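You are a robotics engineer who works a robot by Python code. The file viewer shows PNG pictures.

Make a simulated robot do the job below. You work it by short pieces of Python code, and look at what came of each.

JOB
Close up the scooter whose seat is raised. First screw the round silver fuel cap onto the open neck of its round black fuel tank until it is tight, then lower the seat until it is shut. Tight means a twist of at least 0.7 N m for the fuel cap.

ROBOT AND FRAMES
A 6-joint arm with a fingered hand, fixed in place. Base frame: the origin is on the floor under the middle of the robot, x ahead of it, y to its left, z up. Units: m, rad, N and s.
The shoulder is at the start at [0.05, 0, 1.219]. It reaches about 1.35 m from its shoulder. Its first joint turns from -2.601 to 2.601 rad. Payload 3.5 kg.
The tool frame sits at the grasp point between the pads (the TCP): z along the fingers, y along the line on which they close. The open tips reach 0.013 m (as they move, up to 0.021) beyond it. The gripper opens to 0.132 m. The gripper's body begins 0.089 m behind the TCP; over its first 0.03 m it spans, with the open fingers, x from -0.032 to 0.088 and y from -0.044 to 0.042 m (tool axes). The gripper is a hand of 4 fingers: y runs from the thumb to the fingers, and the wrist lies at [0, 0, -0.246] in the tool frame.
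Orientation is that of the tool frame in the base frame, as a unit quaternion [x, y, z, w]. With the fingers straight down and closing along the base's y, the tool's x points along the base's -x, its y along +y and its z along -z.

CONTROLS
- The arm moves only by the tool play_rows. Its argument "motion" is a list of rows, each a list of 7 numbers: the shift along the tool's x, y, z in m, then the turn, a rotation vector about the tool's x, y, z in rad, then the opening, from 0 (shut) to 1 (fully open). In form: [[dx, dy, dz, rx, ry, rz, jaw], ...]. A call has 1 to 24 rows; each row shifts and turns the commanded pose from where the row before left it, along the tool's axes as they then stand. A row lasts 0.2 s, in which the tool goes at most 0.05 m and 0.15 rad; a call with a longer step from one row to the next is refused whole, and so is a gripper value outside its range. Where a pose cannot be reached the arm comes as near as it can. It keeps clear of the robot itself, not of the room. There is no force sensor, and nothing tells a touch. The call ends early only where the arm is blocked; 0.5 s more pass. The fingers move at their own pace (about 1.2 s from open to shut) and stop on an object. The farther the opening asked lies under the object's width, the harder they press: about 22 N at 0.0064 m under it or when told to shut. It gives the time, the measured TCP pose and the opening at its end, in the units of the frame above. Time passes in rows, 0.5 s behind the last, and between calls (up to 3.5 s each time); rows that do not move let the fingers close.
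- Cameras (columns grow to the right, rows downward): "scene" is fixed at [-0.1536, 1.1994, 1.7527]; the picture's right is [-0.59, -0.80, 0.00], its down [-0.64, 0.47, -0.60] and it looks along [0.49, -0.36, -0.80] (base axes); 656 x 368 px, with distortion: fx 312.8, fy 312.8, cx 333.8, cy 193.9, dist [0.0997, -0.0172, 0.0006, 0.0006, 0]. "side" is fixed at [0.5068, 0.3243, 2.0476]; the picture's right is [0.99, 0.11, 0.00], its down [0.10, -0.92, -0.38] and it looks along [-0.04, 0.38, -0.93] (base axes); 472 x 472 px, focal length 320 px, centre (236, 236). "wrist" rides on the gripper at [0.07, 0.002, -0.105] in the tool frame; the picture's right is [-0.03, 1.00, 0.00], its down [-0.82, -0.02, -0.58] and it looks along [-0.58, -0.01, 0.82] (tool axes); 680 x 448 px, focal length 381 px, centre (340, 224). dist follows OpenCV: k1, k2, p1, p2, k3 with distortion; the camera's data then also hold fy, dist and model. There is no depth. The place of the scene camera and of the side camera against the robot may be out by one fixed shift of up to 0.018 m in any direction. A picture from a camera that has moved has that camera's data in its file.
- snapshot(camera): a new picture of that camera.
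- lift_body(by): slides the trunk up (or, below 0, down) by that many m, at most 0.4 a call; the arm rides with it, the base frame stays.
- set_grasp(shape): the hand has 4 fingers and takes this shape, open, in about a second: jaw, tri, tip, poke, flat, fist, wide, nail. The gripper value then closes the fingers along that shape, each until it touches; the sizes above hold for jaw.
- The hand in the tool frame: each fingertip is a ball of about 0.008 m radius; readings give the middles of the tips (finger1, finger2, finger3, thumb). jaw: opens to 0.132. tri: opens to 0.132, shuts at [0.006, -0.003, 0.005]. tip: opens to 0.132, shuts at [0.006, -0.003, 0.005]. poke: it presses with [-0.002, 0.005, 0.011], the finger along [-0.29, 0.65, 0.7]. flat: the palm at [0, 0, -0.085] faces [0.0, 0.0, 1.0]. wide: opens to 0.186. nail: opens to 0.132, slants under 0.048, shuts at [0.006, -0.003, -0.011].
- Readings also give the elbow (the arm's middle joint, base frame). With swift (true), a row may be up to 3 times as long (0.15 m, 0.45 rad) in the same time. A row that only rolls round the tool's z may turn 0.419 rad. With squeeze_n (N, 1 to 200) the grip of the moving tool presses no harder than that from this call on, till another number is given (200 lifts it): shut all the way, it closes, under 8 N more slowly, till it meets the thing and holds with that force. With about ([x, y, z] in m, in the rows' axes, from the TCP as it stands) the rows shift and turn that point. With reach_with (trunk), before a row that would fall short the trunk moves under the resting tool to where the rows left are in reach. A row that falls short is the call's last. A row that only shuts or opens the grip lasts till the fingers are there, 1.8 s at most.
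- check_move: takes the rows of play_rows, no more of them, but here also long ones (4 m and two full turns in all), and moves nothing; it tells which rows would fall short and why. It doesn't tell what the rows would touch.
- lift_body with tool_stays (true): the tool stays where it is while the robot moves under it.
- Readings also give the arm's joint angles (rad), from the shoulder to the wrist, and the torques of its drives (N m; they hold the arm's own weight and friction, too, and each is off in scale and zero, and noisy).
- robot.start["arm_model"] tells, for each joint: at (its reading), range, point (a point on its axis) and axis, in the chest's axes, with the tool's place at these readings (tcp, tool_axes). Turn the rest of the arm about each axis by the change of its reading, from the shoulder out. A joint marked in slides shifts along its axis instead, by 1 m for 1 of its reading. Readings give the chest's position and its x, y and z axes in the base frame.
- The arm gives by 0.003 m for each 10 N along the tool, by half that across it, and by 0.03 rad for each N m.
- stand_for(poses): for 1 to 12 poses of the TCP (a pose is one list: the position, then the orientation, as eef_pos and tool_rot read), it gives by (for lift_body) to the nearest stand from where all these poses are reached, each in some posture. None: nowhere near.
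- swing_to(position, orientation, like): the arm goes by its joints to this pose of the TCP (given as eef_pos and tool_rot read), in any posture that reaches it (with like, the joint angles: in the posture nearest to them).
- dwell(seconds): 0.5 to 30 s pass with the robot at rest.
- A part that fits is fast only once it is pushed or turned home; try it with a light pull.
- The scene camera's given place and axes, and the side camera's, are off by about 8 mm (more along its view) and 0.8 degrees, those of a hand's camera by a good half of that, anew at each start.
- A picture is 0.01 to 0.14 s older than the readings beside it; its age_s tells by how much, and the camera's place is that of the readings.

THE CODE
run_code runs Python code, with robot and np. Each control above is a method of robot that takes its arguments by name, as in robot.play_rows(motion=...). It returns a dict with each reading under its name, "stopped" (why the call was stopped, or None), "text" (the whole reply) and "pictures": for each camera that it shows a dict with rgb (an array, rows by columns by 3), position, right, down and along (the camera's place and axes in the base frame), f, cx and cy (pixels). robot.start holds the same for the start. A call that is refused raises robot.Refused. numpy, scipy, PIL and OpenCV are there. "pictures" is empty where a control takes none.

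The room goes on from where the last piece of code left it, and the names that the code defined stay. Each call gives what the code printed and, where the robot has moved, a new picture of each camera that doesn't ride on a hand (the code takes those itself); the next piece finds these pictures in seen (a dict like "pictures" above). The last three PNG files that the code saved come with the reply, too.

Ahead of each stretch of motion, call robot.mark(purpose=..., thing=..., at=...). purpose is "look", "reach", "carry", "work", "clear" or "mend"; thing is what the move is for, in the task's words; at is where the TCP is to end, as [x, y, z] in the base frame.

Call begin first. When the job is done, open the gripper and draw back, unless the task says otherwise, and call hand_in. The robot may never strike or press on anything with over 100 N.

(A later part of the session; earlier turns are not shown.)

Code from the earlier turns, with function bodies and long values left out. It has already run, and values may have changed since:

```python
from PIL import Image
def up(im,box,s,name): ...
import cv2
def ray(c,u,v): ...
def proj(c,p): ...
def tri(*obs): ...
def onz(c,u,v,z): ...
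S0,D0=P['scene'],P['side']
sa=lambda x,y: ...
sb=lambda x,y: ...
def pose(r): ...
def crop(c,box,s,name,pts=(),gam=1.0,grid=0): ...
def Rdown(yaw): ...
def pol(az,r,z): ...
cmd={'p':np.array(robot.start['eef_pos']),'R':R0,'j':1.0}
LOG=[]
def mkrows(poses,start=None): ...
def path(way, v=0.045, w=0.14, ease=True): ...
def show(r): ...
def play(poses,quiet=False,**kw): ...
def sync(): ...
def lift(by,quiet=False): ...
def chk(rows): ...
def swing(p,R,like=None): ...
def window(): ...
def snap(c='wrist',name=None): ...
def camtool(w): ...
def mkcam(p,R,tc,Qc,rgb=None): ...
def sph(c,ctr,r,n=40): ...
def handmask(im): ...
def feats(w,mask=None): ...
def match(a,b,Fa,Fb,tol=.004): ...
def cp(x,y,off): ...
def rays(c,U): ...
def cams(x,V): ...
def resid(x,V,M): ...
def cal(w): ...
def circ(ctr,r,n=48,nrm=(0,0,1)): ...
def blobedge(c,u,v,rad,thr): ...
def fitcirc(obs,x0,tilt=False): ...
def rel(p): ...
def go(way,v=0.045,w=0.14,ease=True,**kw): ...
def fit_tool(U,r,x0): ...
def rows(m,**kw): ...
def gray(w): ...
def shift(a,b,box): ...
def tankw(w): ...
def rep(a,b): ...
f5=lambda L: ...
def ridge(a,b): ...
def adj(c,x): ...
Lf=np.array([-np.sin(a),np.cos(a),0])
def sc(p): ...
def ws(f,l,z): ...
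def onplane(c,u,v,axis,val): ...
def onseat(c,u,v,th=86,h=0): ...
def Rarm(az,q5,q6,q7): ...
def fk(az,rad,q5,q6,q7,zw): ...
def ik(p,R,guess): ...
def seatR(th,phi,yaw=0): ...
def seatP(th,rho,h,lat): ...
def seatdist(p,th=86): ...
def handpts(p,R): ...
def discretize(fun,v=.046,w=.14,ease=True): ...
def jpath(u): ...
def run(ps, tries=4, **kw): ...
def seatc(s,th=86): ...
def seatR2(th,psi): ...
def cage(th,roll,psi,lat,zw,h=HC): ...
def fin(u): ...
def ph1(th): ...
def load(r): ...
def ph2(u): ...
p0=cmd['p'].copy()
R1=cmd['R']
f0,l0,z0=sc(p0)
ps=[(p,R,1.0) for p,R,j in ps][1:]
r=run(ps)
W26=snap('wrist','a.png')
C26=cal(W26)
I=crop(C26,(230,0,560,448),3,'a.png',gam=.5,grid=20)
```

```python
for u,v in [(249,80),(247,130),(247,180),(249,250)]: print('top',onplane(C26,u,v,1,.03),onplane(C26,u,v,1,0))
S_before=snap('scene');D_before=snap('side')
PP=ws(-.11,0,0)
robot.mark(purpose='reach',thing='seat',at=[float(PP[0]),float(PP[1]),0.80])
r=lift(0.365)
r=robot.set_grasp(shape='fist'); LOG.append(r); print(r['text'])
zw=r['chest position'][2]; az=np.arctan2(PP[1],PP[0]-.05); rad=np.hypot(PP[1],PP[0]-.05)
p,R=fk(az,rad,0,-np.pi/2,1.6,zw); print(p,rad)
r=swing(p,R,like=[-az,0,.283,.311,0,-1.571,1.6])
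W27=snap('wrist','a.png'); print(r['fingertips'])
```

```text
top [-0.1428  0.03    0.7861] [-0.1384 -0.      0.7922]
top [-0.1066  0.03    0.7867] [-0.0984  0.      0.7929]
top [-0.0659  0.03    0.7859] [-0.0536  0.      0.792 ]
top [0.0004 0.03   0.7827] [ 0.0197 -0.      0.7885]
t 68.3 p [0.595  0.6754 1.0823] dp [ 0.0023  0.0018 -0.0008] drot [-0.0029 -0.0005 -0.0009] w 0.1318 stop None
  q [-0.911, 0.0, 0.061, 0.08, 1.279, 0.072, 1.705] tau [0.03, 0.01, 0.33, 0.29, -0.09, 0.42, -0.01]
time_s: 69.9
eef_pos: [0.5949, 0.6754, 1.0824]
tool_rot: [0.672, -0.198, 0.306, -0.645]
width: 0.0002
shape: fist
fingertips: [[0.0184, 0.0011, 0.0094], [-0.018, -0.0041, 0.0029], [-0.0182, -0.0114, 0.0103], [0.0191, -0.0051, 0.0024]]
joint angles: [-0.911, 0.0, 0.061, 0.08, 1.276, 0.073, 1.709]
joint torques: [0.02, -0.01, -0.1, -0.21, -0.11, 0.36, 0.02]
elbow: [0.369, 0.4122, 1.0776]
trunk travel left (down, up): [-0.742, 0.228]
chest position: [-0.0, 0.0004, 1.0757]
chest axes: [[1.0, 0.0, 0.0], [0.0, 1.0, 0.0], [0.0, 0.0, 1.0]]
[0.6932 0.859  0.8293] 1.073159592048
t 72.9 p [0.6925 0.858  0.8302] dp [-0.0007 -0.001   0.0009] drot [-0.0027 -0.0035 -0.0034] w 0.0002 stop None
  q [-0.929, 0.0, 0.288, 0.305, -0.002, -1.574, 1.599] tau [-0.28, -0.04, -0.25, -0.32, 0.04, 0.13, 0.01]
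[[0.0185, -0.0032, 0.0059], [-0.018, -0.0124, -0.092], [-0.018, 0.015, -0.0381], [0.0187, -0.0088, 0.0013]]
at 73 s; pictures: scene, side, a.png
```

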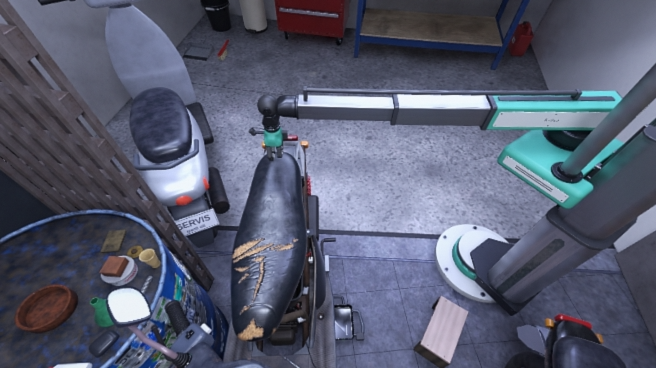

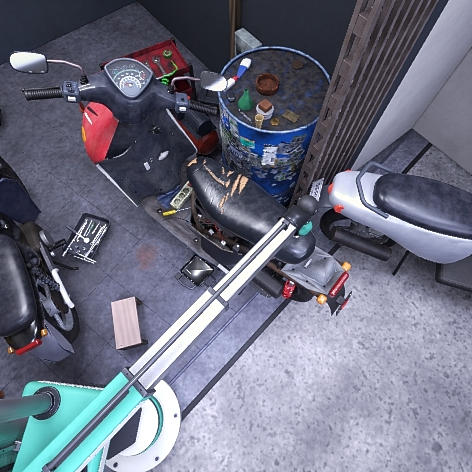

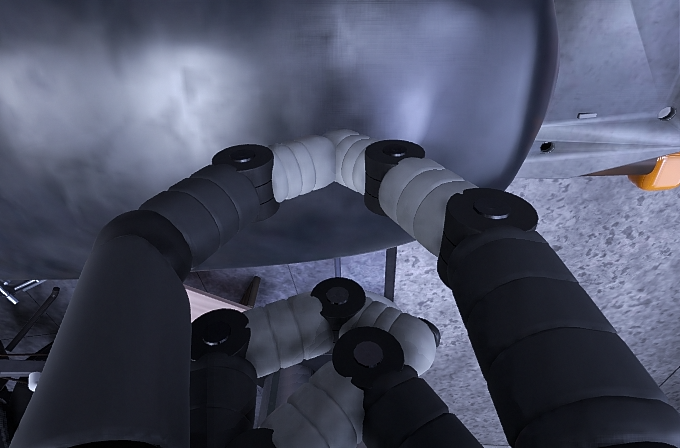

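```python
def avg(c,n=4):
    v=[robot.snapshot(camera=c)['pictures'][c] for _ in range(n)]; d=dict(v[0]); d['rgb']=np.mean([x['rgb'] for x in v],0).round().astype(np.uint8); return d
def seatmove(): 
    s,d=avg('scene'),avg('side'); print('seat in scene',shift(S_before,s,(232,236,296,275)),'left edge',shift(S_before,s,(228,190,258,232)),'side',shift(D_before,d,(205,168,250,200)),shift(D_before,d,(228,215,262,235))); return s,d
seatmove()
robot.mark(purpose='work',thing='seat',at=[float(PP[0]),float(PP[1]),0.795])
r=lift(-0.033); print(r['fingertips'],r['chest position'])
W28=snap('wrist','a.png'); seatmove()
print('bg',shift(W27,W28,(600,90,680,200)),'seat edge',shift(W27,W28,(500,20,575,140)))
```

```text
seat in scene [-0.05  0.    1.  ] left edge [ 0.05 -0.06  1.  ] side [ 0.02 -0.02  1.  ] [-0.01 -0.02  1.  ]
t 74.0 p [0.6954 0.8568 0.8007] dp [ 0.0022 -0.0022  0.0044] drot [0.0011 0.0161 0.0029] w 0.0002 stop None
  q [-0.927, 0.0, 0.288, 0.304, -0.002, -1.559, 1.6] tau [-4.68, -0.01, -2.84, -2.75, 0.81, -0.88, -0.06]
[[0.0189, -0.0042, 0.0032], [-0.018, -0.0124, -0.092], [-0.018, 0.015, -0.0381], [0.019, -0.0108, 0.0002]] [-0.0014, -0.0021, 1.0447]
seat in scene [-0.05  0.01  1.  ] left edge [ 0.04 -0.07  1.  ] side [ 0.02 -0.02  1.  ] [-0.01 -0.01  1.  ]
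bg [-26.42  -4.44   0.24] seat edge [30.16 17.93  0.97]
at 74 s; pictures: scene, side, a.png
```

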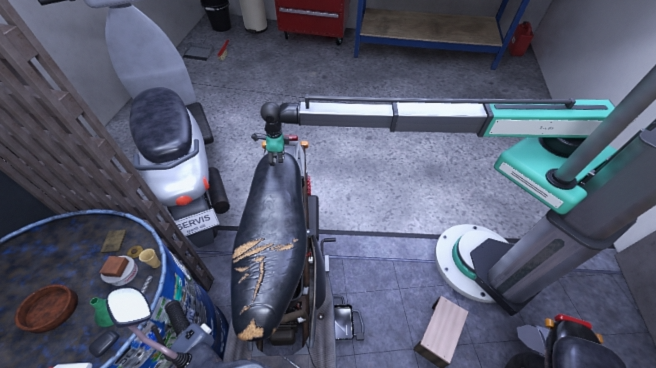

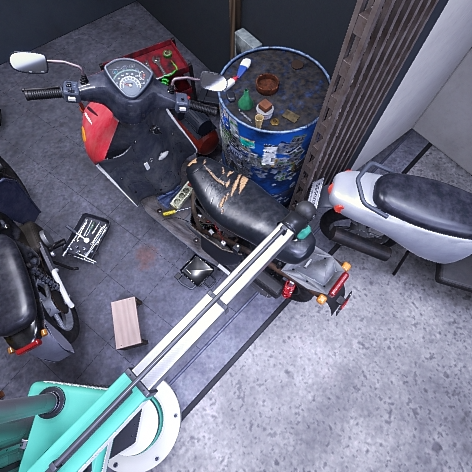

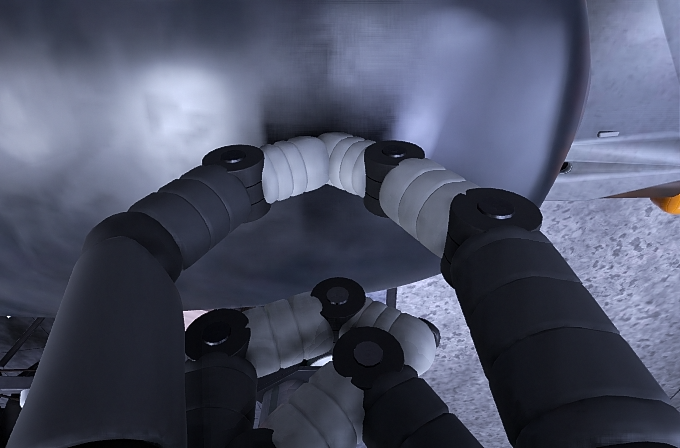

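```python
r=lift(-0.008); print(r['fingertips'],r['chest position'])
W29=snap('wrist','a.png'); seatmove()
print('bg',shift(W28,W29,(590,110,660,200)),'seat edge',shift(W28,W29,(540,20,600,140)))
```

```text
t 74.8 p [0.6946 0.8572 0.7929] dp [ 0.0014 -0.0018  0.0046] drot [0.0029 0.0169 0.0038] w 0.0002 stop None
  q [-0.927, 0.0, 0.288, 0.304, 0.002, -1.555, 1.602] tau [-4.86, -0.01, -2.12, -1.99, 0.59, -1.01, -0.11]
[[0.0175, -0.001, -0.003], [-0.018, -0.0124, -0.092], [-0.018, 0.015, -0.0381], [0.0191, -0.01, -0.0037]] [-0.0013, -0.0019, 1.0359]
seat in scene [-0.   -0.01  1.  ] left edge [ 0.06 -0.08  1.  ] side [ 0.01 -0.02  1.  ] [-0.01 -0.05  1.  ]
bg [9.38 6.26 0.98] seat edge [15.28  1.14  0.99]
at 75 s; pictures: scene, side, a.png
```

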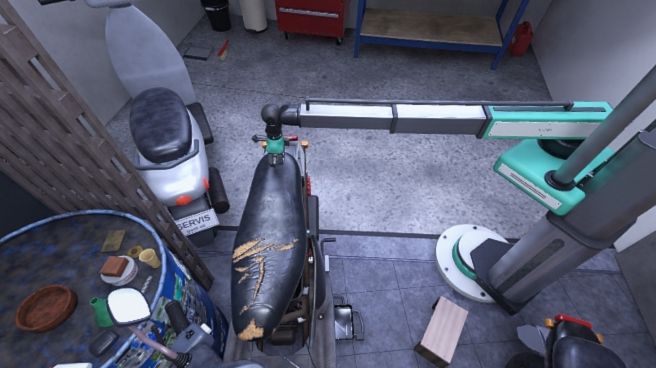

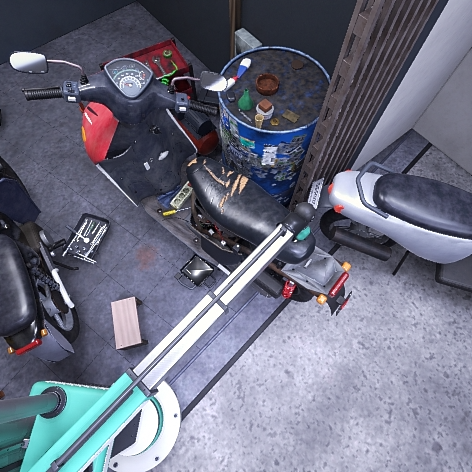

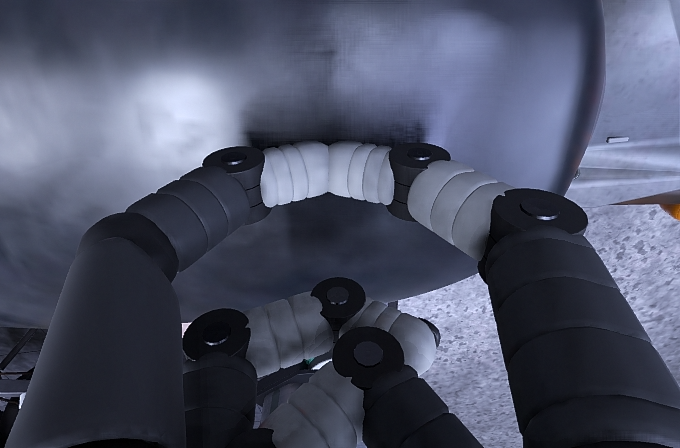

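```python
r=lift(-0.007); print(r['fingertips'],r['chest position'])
W30=snap('wrist','a.png'); seatmove()
print('bg',shift(W29,W30,(600,115,660,200)),'seat edge',shift(W29,W30,(560,20,620,140)))
```

```text
t 75.7 p [0.6915 0.859  0.7875] dp [-0.0017 -0.      0.0062] drot [ 0.0003  0.0224 -0.0016] w 0.0002 stop None
  q [-0.929, 0.0, 0.288, 0.304, 0.002, -1.552, 1.6] tau [2.35, -0.02, -6.42, -5.98, -0.52, -1.79, -0.02]
[[0.0179, 0.0008, -0.0088], [-0.018, -0.0124, -0.092], [-0.018, 0.015, -0.0381], [0.0192, -0.0069, -0.009]] [-0.0021, -0.0027, 1.029]
seat in scene [-0.05  0.01  1.  ] left edge [ 0.05 -0.06  1.  ] side [ 0.02 -0.02  1.  ] [-0.02 -0.01  1.  ]
bg [11.26  6.21  0.96] seat edge [22.32  0.46  0.98]
at 76 s; pictures: scene, side, a.png
```

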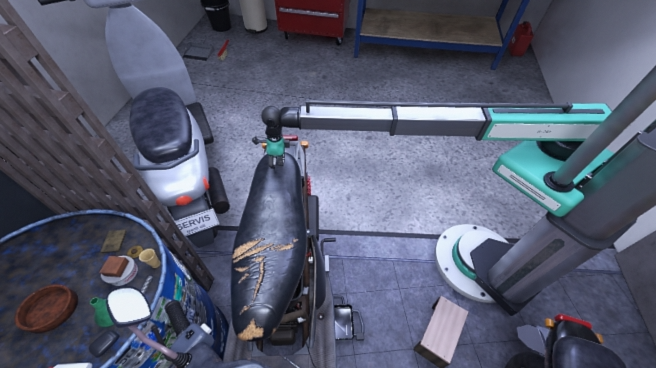

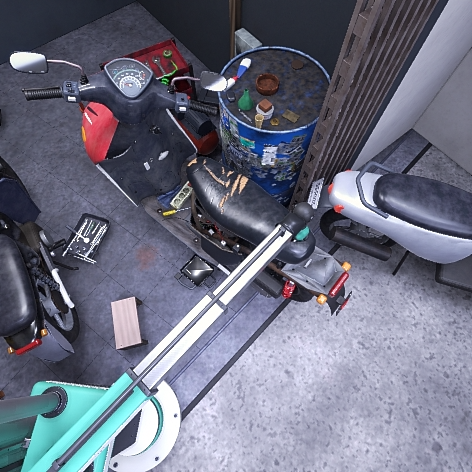

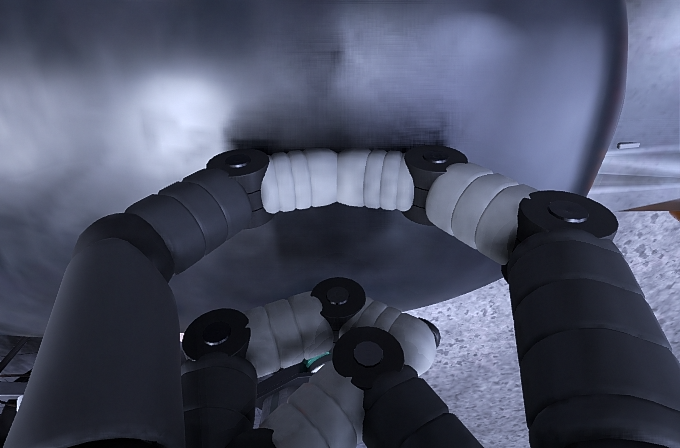

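```python
r=lift(-0.005); print(r['fingertips'],r['chest position'])
W31=snap('wrist','a.png'); seatmove()
```

```text
time_s: 76.6
eef_pos: [0.6899, 0.8611, 0.7842]
tool_rot: [0.9, 0.436, 0.016, -0.017]
width: 0.0002
shape: fist
fingertips: [[0.0175, 0.0029, -0.0112], [-0.018, -0.0124, -0.092], [-0.018, 0.015, -0.0381], [0.0189, -0.006, -0.0095]]
joint angles: [-0.927, 0.0, 0.286, 0.302, 0.016, -1.531, 1.597]
joint torques: [3.29, -0.04, 0.87, 0.7, -0.84, -0.85, 0.01]
elbow: [0.6306, 0.7755, 1.0264]
trunk travel left (down, up): [-0.69, 0.28]
chest position: [-0.0027, -0.0024, 1.0248]
chest axes: [[1.0, 0.0, 0.0031], [0.0, 1.0, 0.0035], [-0.0031, -0.0035, 1.0]]
stopped: the arm was blocked; the commanded pose is now the measured one
t 76.6 p [0.6899 0.8611 0.7842] dp [-0.0033  0.0021  0.0079] drot [ 0.0167  0.0436 -0.0034] w 0.0002 stop the arm was blocked; the commanded pose is now the measured one
  q [-0.927, 0.0, 0.286, 0.302, 0.016, -1.531, 1.597] tau [3.29, -0.04, 0.87, 0.7, -0.84, -0.85, 0.01]
[[0.0175, 0.0029, -0.0112], [-0.018, -0.0124, -0.092], [-0.018, 0.015, -0.0381], [0.0189, -0.006, -0.0095]] [-0.0027, -0.0024, 1.0248]
seat in scene [-0.05 -0.    1.  ] left edge [ 0.04 -0.06  1.  ] side [ 0.02 -0.01  1.  ] [ 0.   -0.04  1.  ]
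at 77 s; pictures: scene, side, a.png
```

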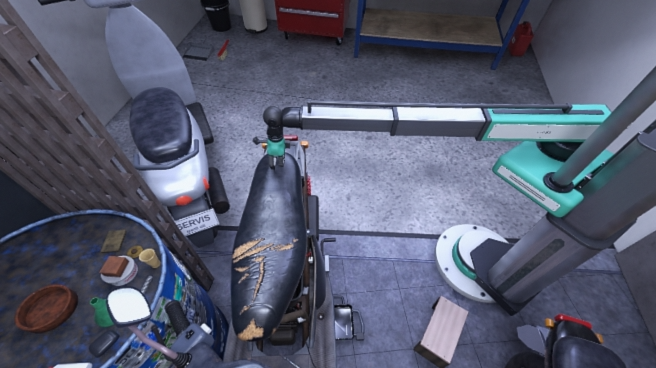

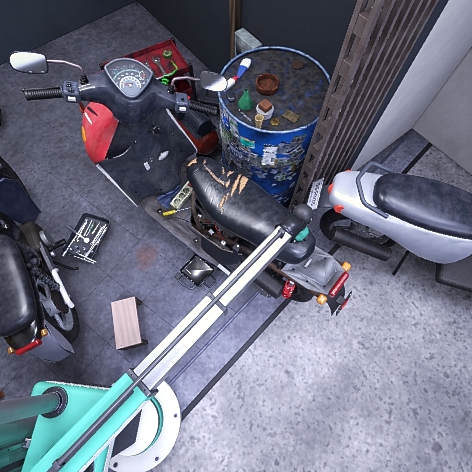

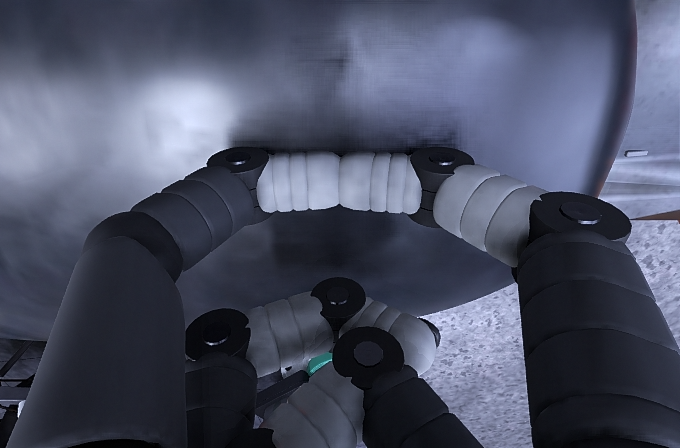

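```python
p,R=pose(LOG[-1]); cmd.update(p=p,R=R)
robot.mark(purpose='clear',thing='seat',at=[float(p[0]),float(p[1]),float(p[2]+.18)])
r=lift(0.18)
r=robot.set_grasp(shape='jaw'); LOG.append(r); print(r['text'])
s,d=seatmove()
W32=snap('wrist','a.png')
A=crop(D0,(0,0,472,472),2,'b.png');B=crop(d,(0,0,472,472),2,'b.png')
W=Image.new('RGB',(1888,944));W.paste(A,(0,0));W.paste(B,(944,0));W.save('b.png')
```

```text
time_s: 77.6
eef_pos: [0.6865, 0.8651, 0.785]
tool_rot: [0.897, 0.439, 0.033, -0.027]
width: 0.0002
shape: fist
fingertips: [[0.0178, 0.0078, -0.0113], [-0.018, -0.0124, -0.092], [-0.018, 0.015, -0.0381], [0.0178, -0.0006, -0.0092]]
joint angles: [-0.932, 0.0, 0.281, 0.297, 0.017, -1.492, 1.592]
joint torques: [-1.78, -0.02, 5.61, 4.87, 0.32, -0.33, 0.04]
elbow: [0.6225, 0.7673, 1.0233]
trunk travel left (down, up): [-0.691, 0.279]
chest position: [-0.0014, -0.0032, 1.0253]
chest axes: [[1.0, -0.0002, 0.0023], [0.0002, 1.0, 0.0033], [-0.0023, -0.0033, 1.0]]
stopped: the arm was blocked; the commanded pose is now the measured one
t 77.6 p [0.6865 0.8651 0.785 ] dp [-0.0034  0.004  -0.1792] drot [ 0.0034  0.0393 -0.0083] w 0.0002 stop the arm was blocked; the commanded pose is now the measured one
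  q [-0.932, 0.0, 0.281, 0.297, 0.017, -1.492, 1.592] tau [-1.78, -0.02, 5.61, 4.87, 0.32, -0.33, 0.04]
time_s: 80.4
eef_pos: [0.6694, 0.8768, 0.7992]
tool_rot: [0.893, 0.446, 0.05, -0.023]
width: 0.0618
shape: jaw
fingertips: [[0.0185, 0.05, 0.0025], [-0.0183, 0.0443, 0.0014], [-0.0178, -0.0413, 0.0019], [0.0181, -0.032, 0.0039]]
joint angles: [-0.956, 0.0, 0.281, 0.297, -0.005, -1.475, 1.602]
joint torques: [22.35, 0.01, -0.93, -1.2, -2.35, -3.17, -0.1]
elbow: [0.6027, 0.7831, 1.0304]
trunk travel left (down, up): [-0.694, 0.276]
chest position: [-0.0077, -0.0075, 1.0294]
chest axes: [[1.0, -0.0004, 0.0092], [0.0003, 1.0, 0.0095], [-0.0092, -0.0095, 0.9999]]
stopped: the arm was blocked; the commanded pose is now the measured one
seat in scene [-0.04 -0.01  1.  ] left edge [ 0.04 -0.06  1.  ] side [ 0.02 -0.02  1.  ] [-2.37 -1.01  0.99]
at 80 s; pictures: scene, side, a.png, b.png
```

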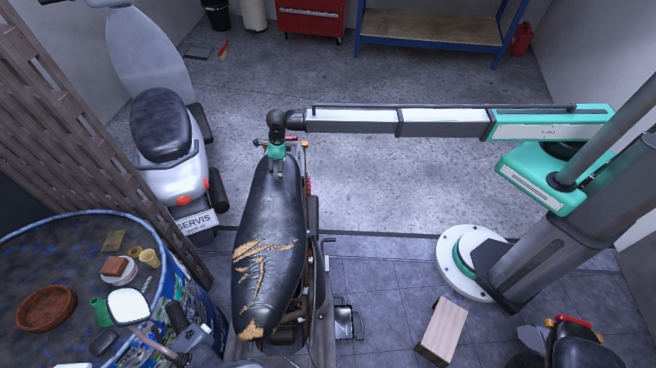

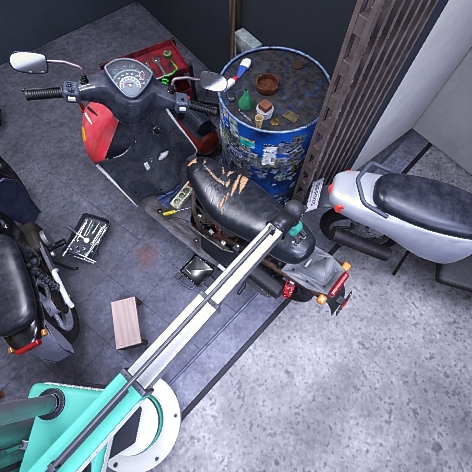

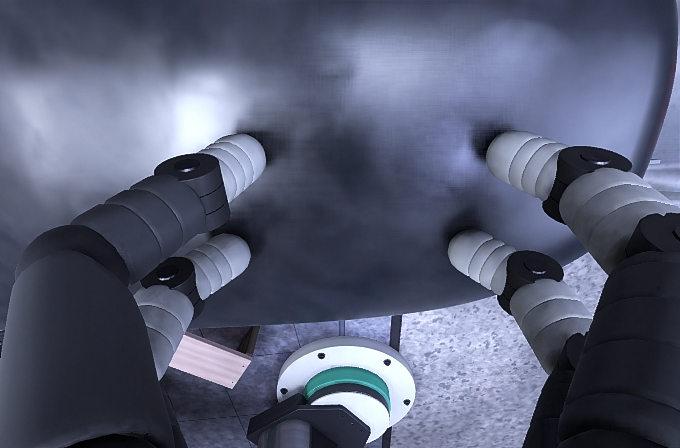

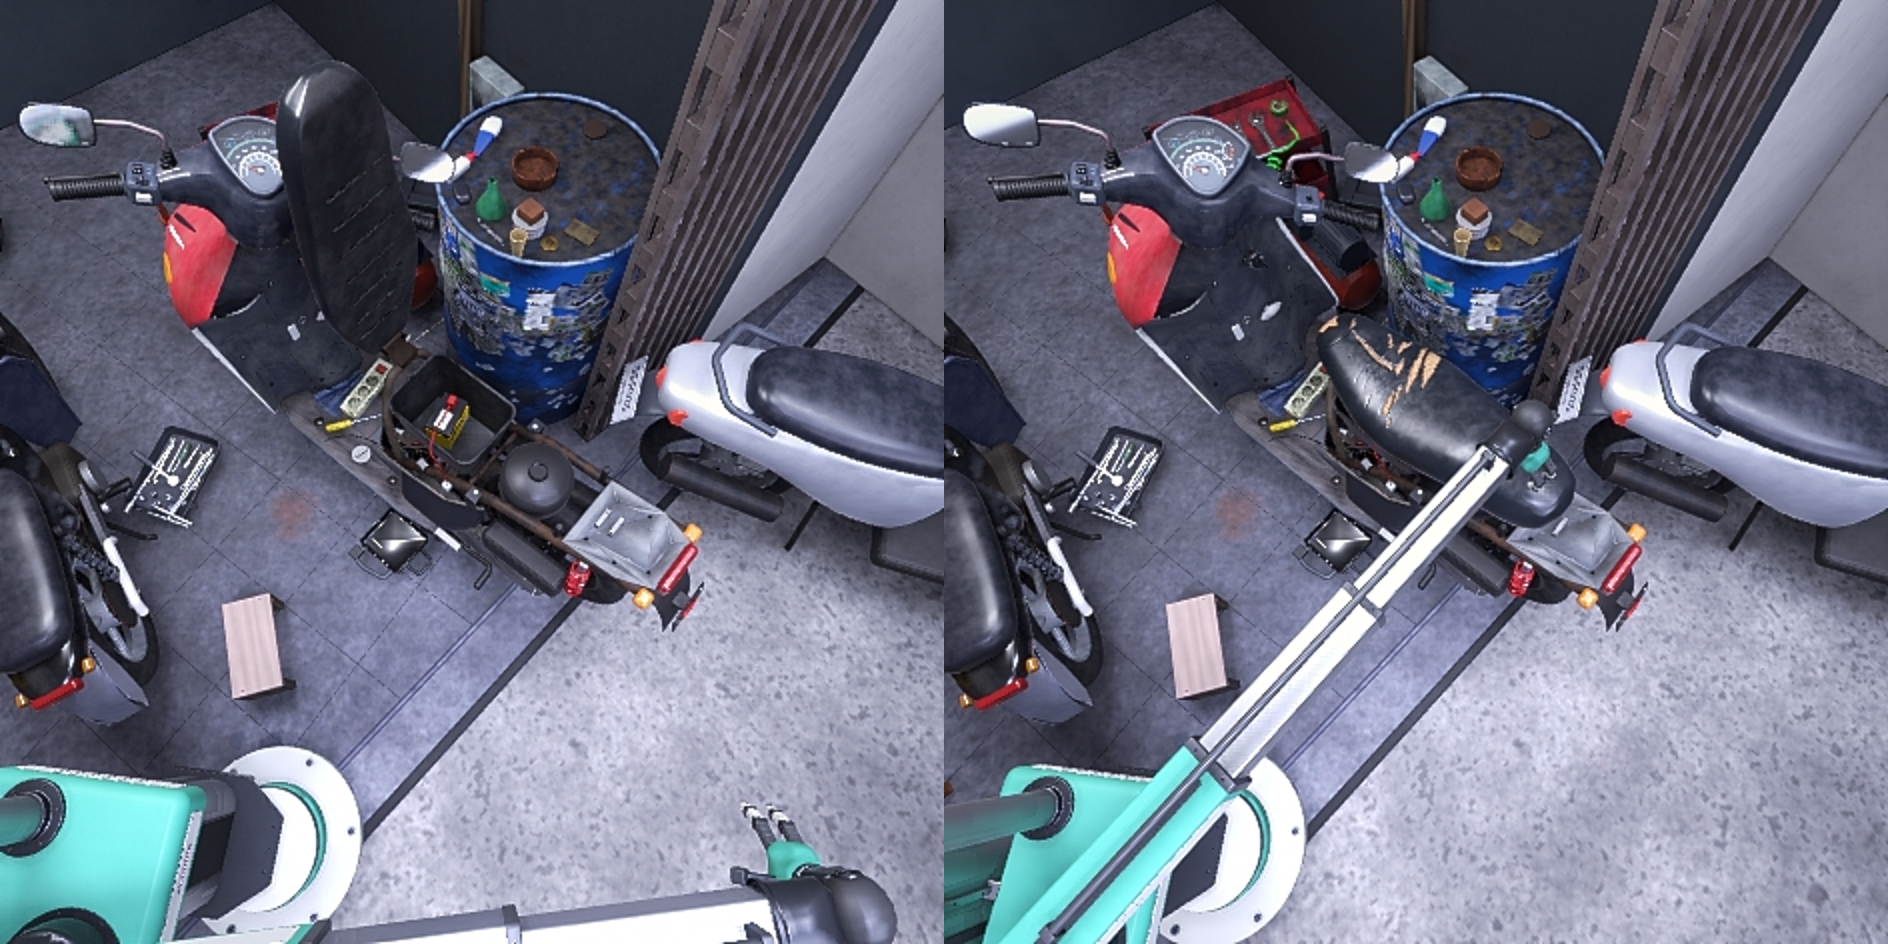

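```python
for x in LOG[-8:]: print(x['time_s'],x['eef_pos'],x['chest position'],x['chest axes'][2],x['trunk travel left (down, up)'],x['joint torques'])
r=robot.dwell(seconds=0.5); LOG.append(r); print(r['text'])
```

```text
69.9 [0.5949, 0.6754, 1.0824] [-0.0, 0.0004, 1.0757] [0.0, 0.0, 1.0] [-0.742, 0.228] [0.02, -0.01, -0.1, -0.21, -0.11, 0.36, 0.02]
72.9 [0.6925, 0.858, 0.8302] [0.0007, 0.0003, 1.0786] [0.0, 0.0, 1.0] [-0.742, 0.228] [-0.28, -0.04, -0.25, -0.32, 0.04, 0.13, 0.01]
74.0 [0.6954, 0.8568, 0.8007] [-0.0014, -0.0021, 1.0447] [-0.0014, -0.0023, 1.0] [-0.709, 0.261] [-4.68, -0.01, -2.84, -2.75, 0.81, -0.88, -0.06]
74.8 [0.6946, 0.8572, 0.7929] [-0.0013, -0.0019, 1.0359] [-0.0014, -0.0022, 1.0] [-0.701, 0.269] [-4.86, -0.01, -2.12, -1.99, 0.59, -1.01, -0.11]
75.7 [0.6915, 0.859, 0.7875] [-0.0021, -0.0027, 1.029] [-0.0023, -0.0026, 1.0] [-0.694, 0.276] [2.35, -0.02, -6.42, -5.98, -0.52, -1.79, -0.02]
76.6 [0.6899, 0.8611, 0.7842] [-0.0027, -0.0024, 1.0248] [-0.0031, -0.0035, 1.0] [-0.69, 0.28] [3.29, -0.04, 0.87, 0.7, -0.84, -0.85, 0.01]
77.6 [0.6865, 0.8651, 0.785] [-0.0014, -0.0032, 1.0253] [-0.0023, -0.0033, 1.0] [-0.691, 0.279] [-1.78, -0.02, 5.61, 4.87, 0.32, -0.33, 0.04]
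80.4 [0.6694, 0.8768, 0.7992] [-0.0077, -0.0075, 1.0294] [-0.0092, -0.0095, 0.9999] [-0.694, 0.276] [22.35, 0.01, -0.93, -1.2, -2.35, -3.17, -0.1]
time_s: 80.9
eef_pos: [0.6745, 0.8731, 0.7987]
tool_rot: [0.895, 0.442, 0.065, -0.011]
width: 0.0595
shape: jaw
fingertips: [[0.0185, 0.0448, 0.0043], [-0.018, 0.038, 0.0024], [-0.018, -0.0126, 0.001], [0.0184, -0.0396, 0.0032]]
joint angles: [-0.958, 0.0, 0.279, 0.295, -0.042, -1.459, 1.614]
joint torques: [8.5, -0.01, 2.36, 1.95, 0.84, -3.36, -0.15]
elbow: [0.5991, 0.7836, 1.0294]
trunk travel left (down, up): [-0.694, 0.276]
chest position: [-0.0077, -0.0084, 1.0292]
chest axes: [[1.0, -0.0001, 0.0084], [0.0001, 1.0, 0.0097], [-0.0084, -0.0097, 0.9999]]
at 81 s; pictures: scene, side
```

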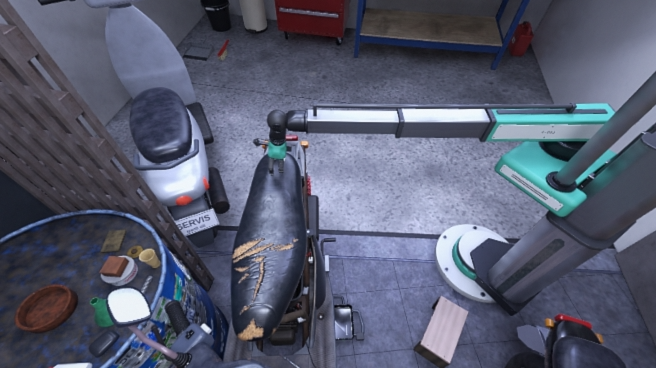

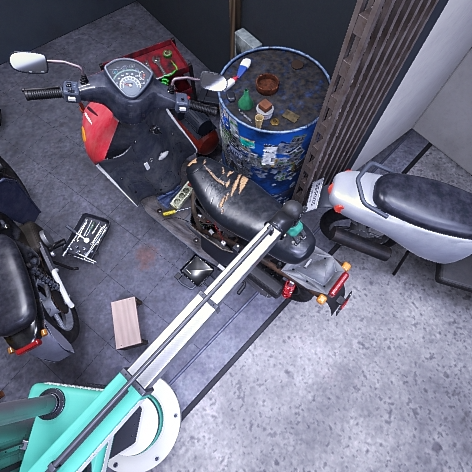

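```python
p,R=pose(LOG[-1]); cmd.update(p=p,R=R)
robot.mark(purpose='mend',thing='seat',at=[float(p[0]),float(p[1]),float(p[2]+.16)])
r=lift(0.18); print(r['chest position'],r['chest axes'][2],r['trunk travel left (down, up)'],r['fingertips'])
```

```text
t 83.4 p [0.6815 0.8783 0.9629] dp [ 0.007   0.0052 -0.0158] drot [ 0.0538 -0.0359 -0.0036] w 0.0659 stop None
  q [-0.944, 0.0, 0.281, 0.297, 0.014, -1.48, 1.59] tau [-0.13, -0.01, -0.04, -0.18, 0.02, 0.17, 0.0]
[-0.0001, -0.0011, 1.2074] [0.0, 0.0001, 1.0] [-0.874, 0.096] [[0.0182, 0.0411, 0.0055], [-0.0182, 0.0412, 0.0056], [-0.0178, -0.0414, 0.0056], [0.0182, -0.0403, 0.0051]]
at 83 s; pictures: scene, side
```

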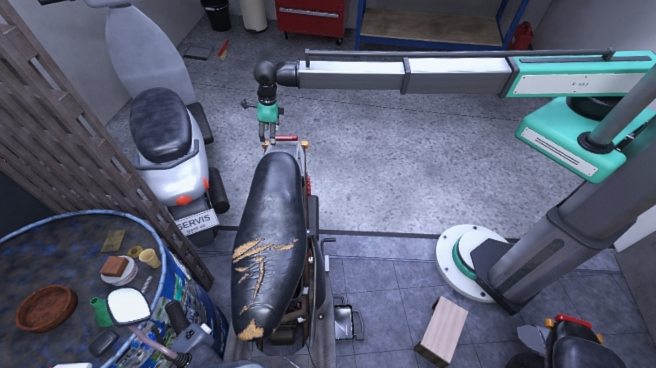

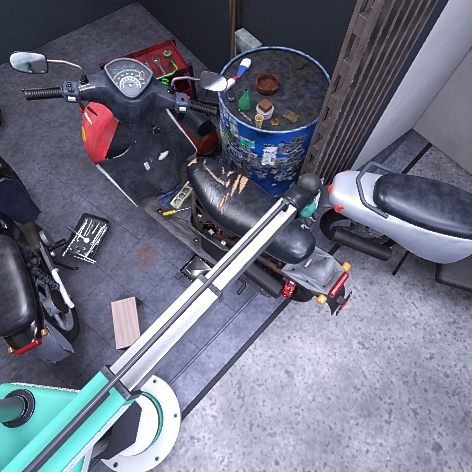

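```python
p,R=pose(LOG[-1]); cmd.update(p=p,R=R,j=.5)
back=p+.15*Lf
robot.mark(purpose='clear',thing='seat',at=list(map(float,back)))
ps=[(q,Q,1.0) for q,Q,j in path([(back,R,1.0)],v=.035)]
r=run(ps)
s,d=seatmove()
print('seat rear',shift(S_before,s,(255,148,300,175)),shift(D_before,d,(290,235,320,268)))
def diffim(a,b):
    A=a['rgb'].astype(float);B=b['rgb'].astype(float); B*=A.mean()/B.mean()
    return np.clip(cv2.GaussianBlur(np.abs(A-B).max(2),(3,3),0)*3,0,255).astype(np.uint8)
W=Image.new('L',(656+472,472));W.paste(Image.fromarray(diffim(S0,s)),(0,0));W.paste(Image.fromarray(diffim(D0,d)),(656,0));W.resize((1692,708)).save('a.png')
```

```text
t 85.0 p [0.6006 0.7544 0.9625] dp [ 0.0028  0.0006 -0.0001] drot [0. 0. 0.] w 0.1309 stop None
  q [-0.937, 0.0, 0.208, 0.223, 0.014, -1.478, 1.581] tau [0.22, -0.02, 0.67, 0.51, 0.02, 0.06, -0.02]
seat in scene [-0.06  0.    1.  ] left edge [ 0.04 -0.08  1.  ] side [ 0.02 -0.01  1.  ] [-6.48 -3.03  0.97]
seat rear [0.01 0.04 1.  ] [-0.05  0.17  0.91]
at 85 s; pictures: scene, side, a.png
```

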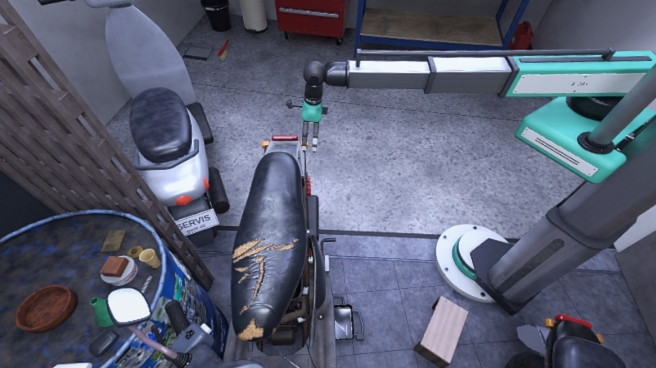

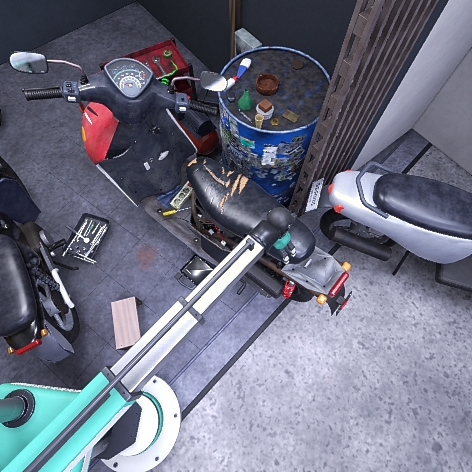

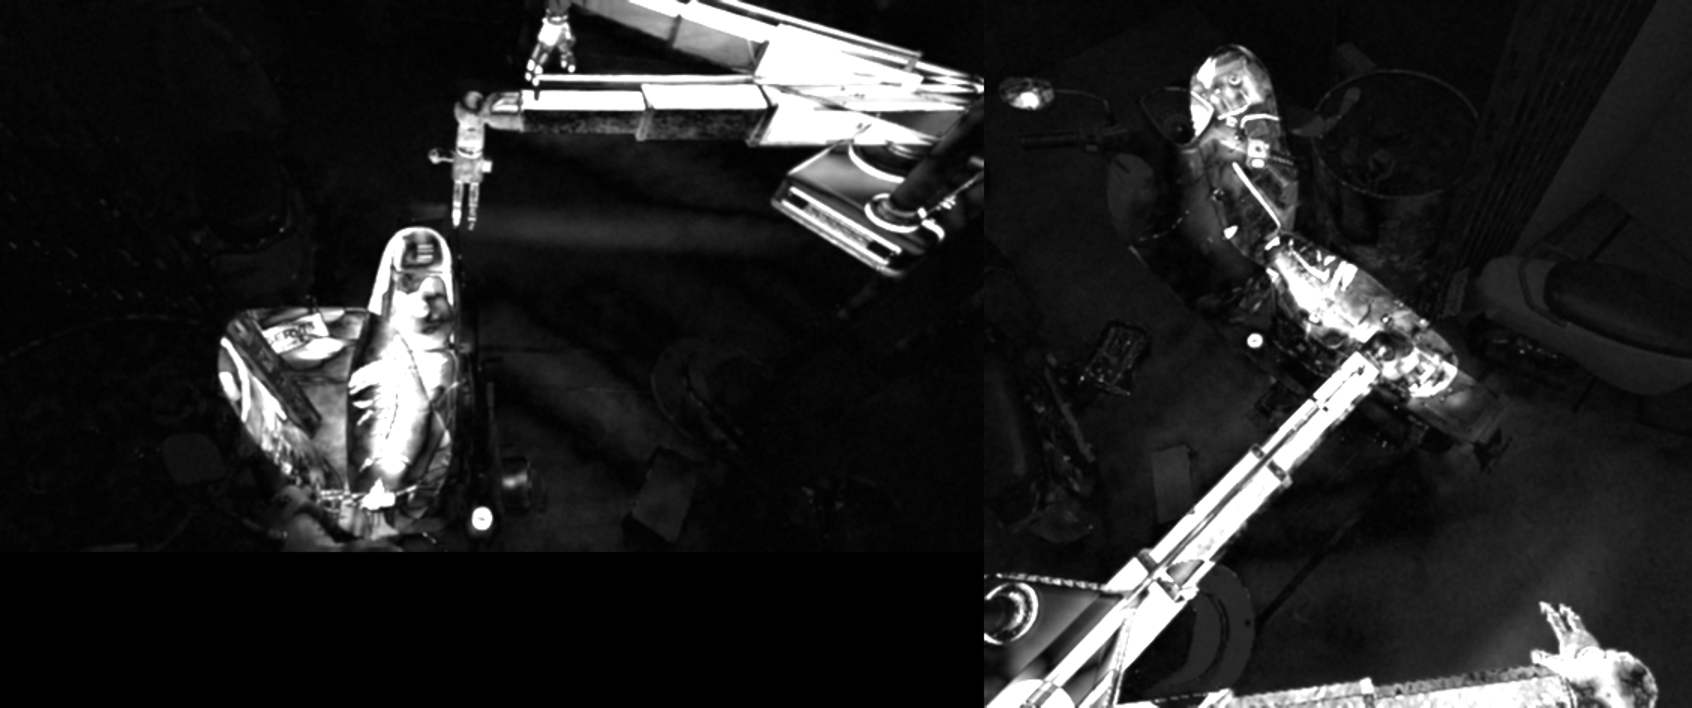

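Request:
hand_in()

```text
Handed in.
```

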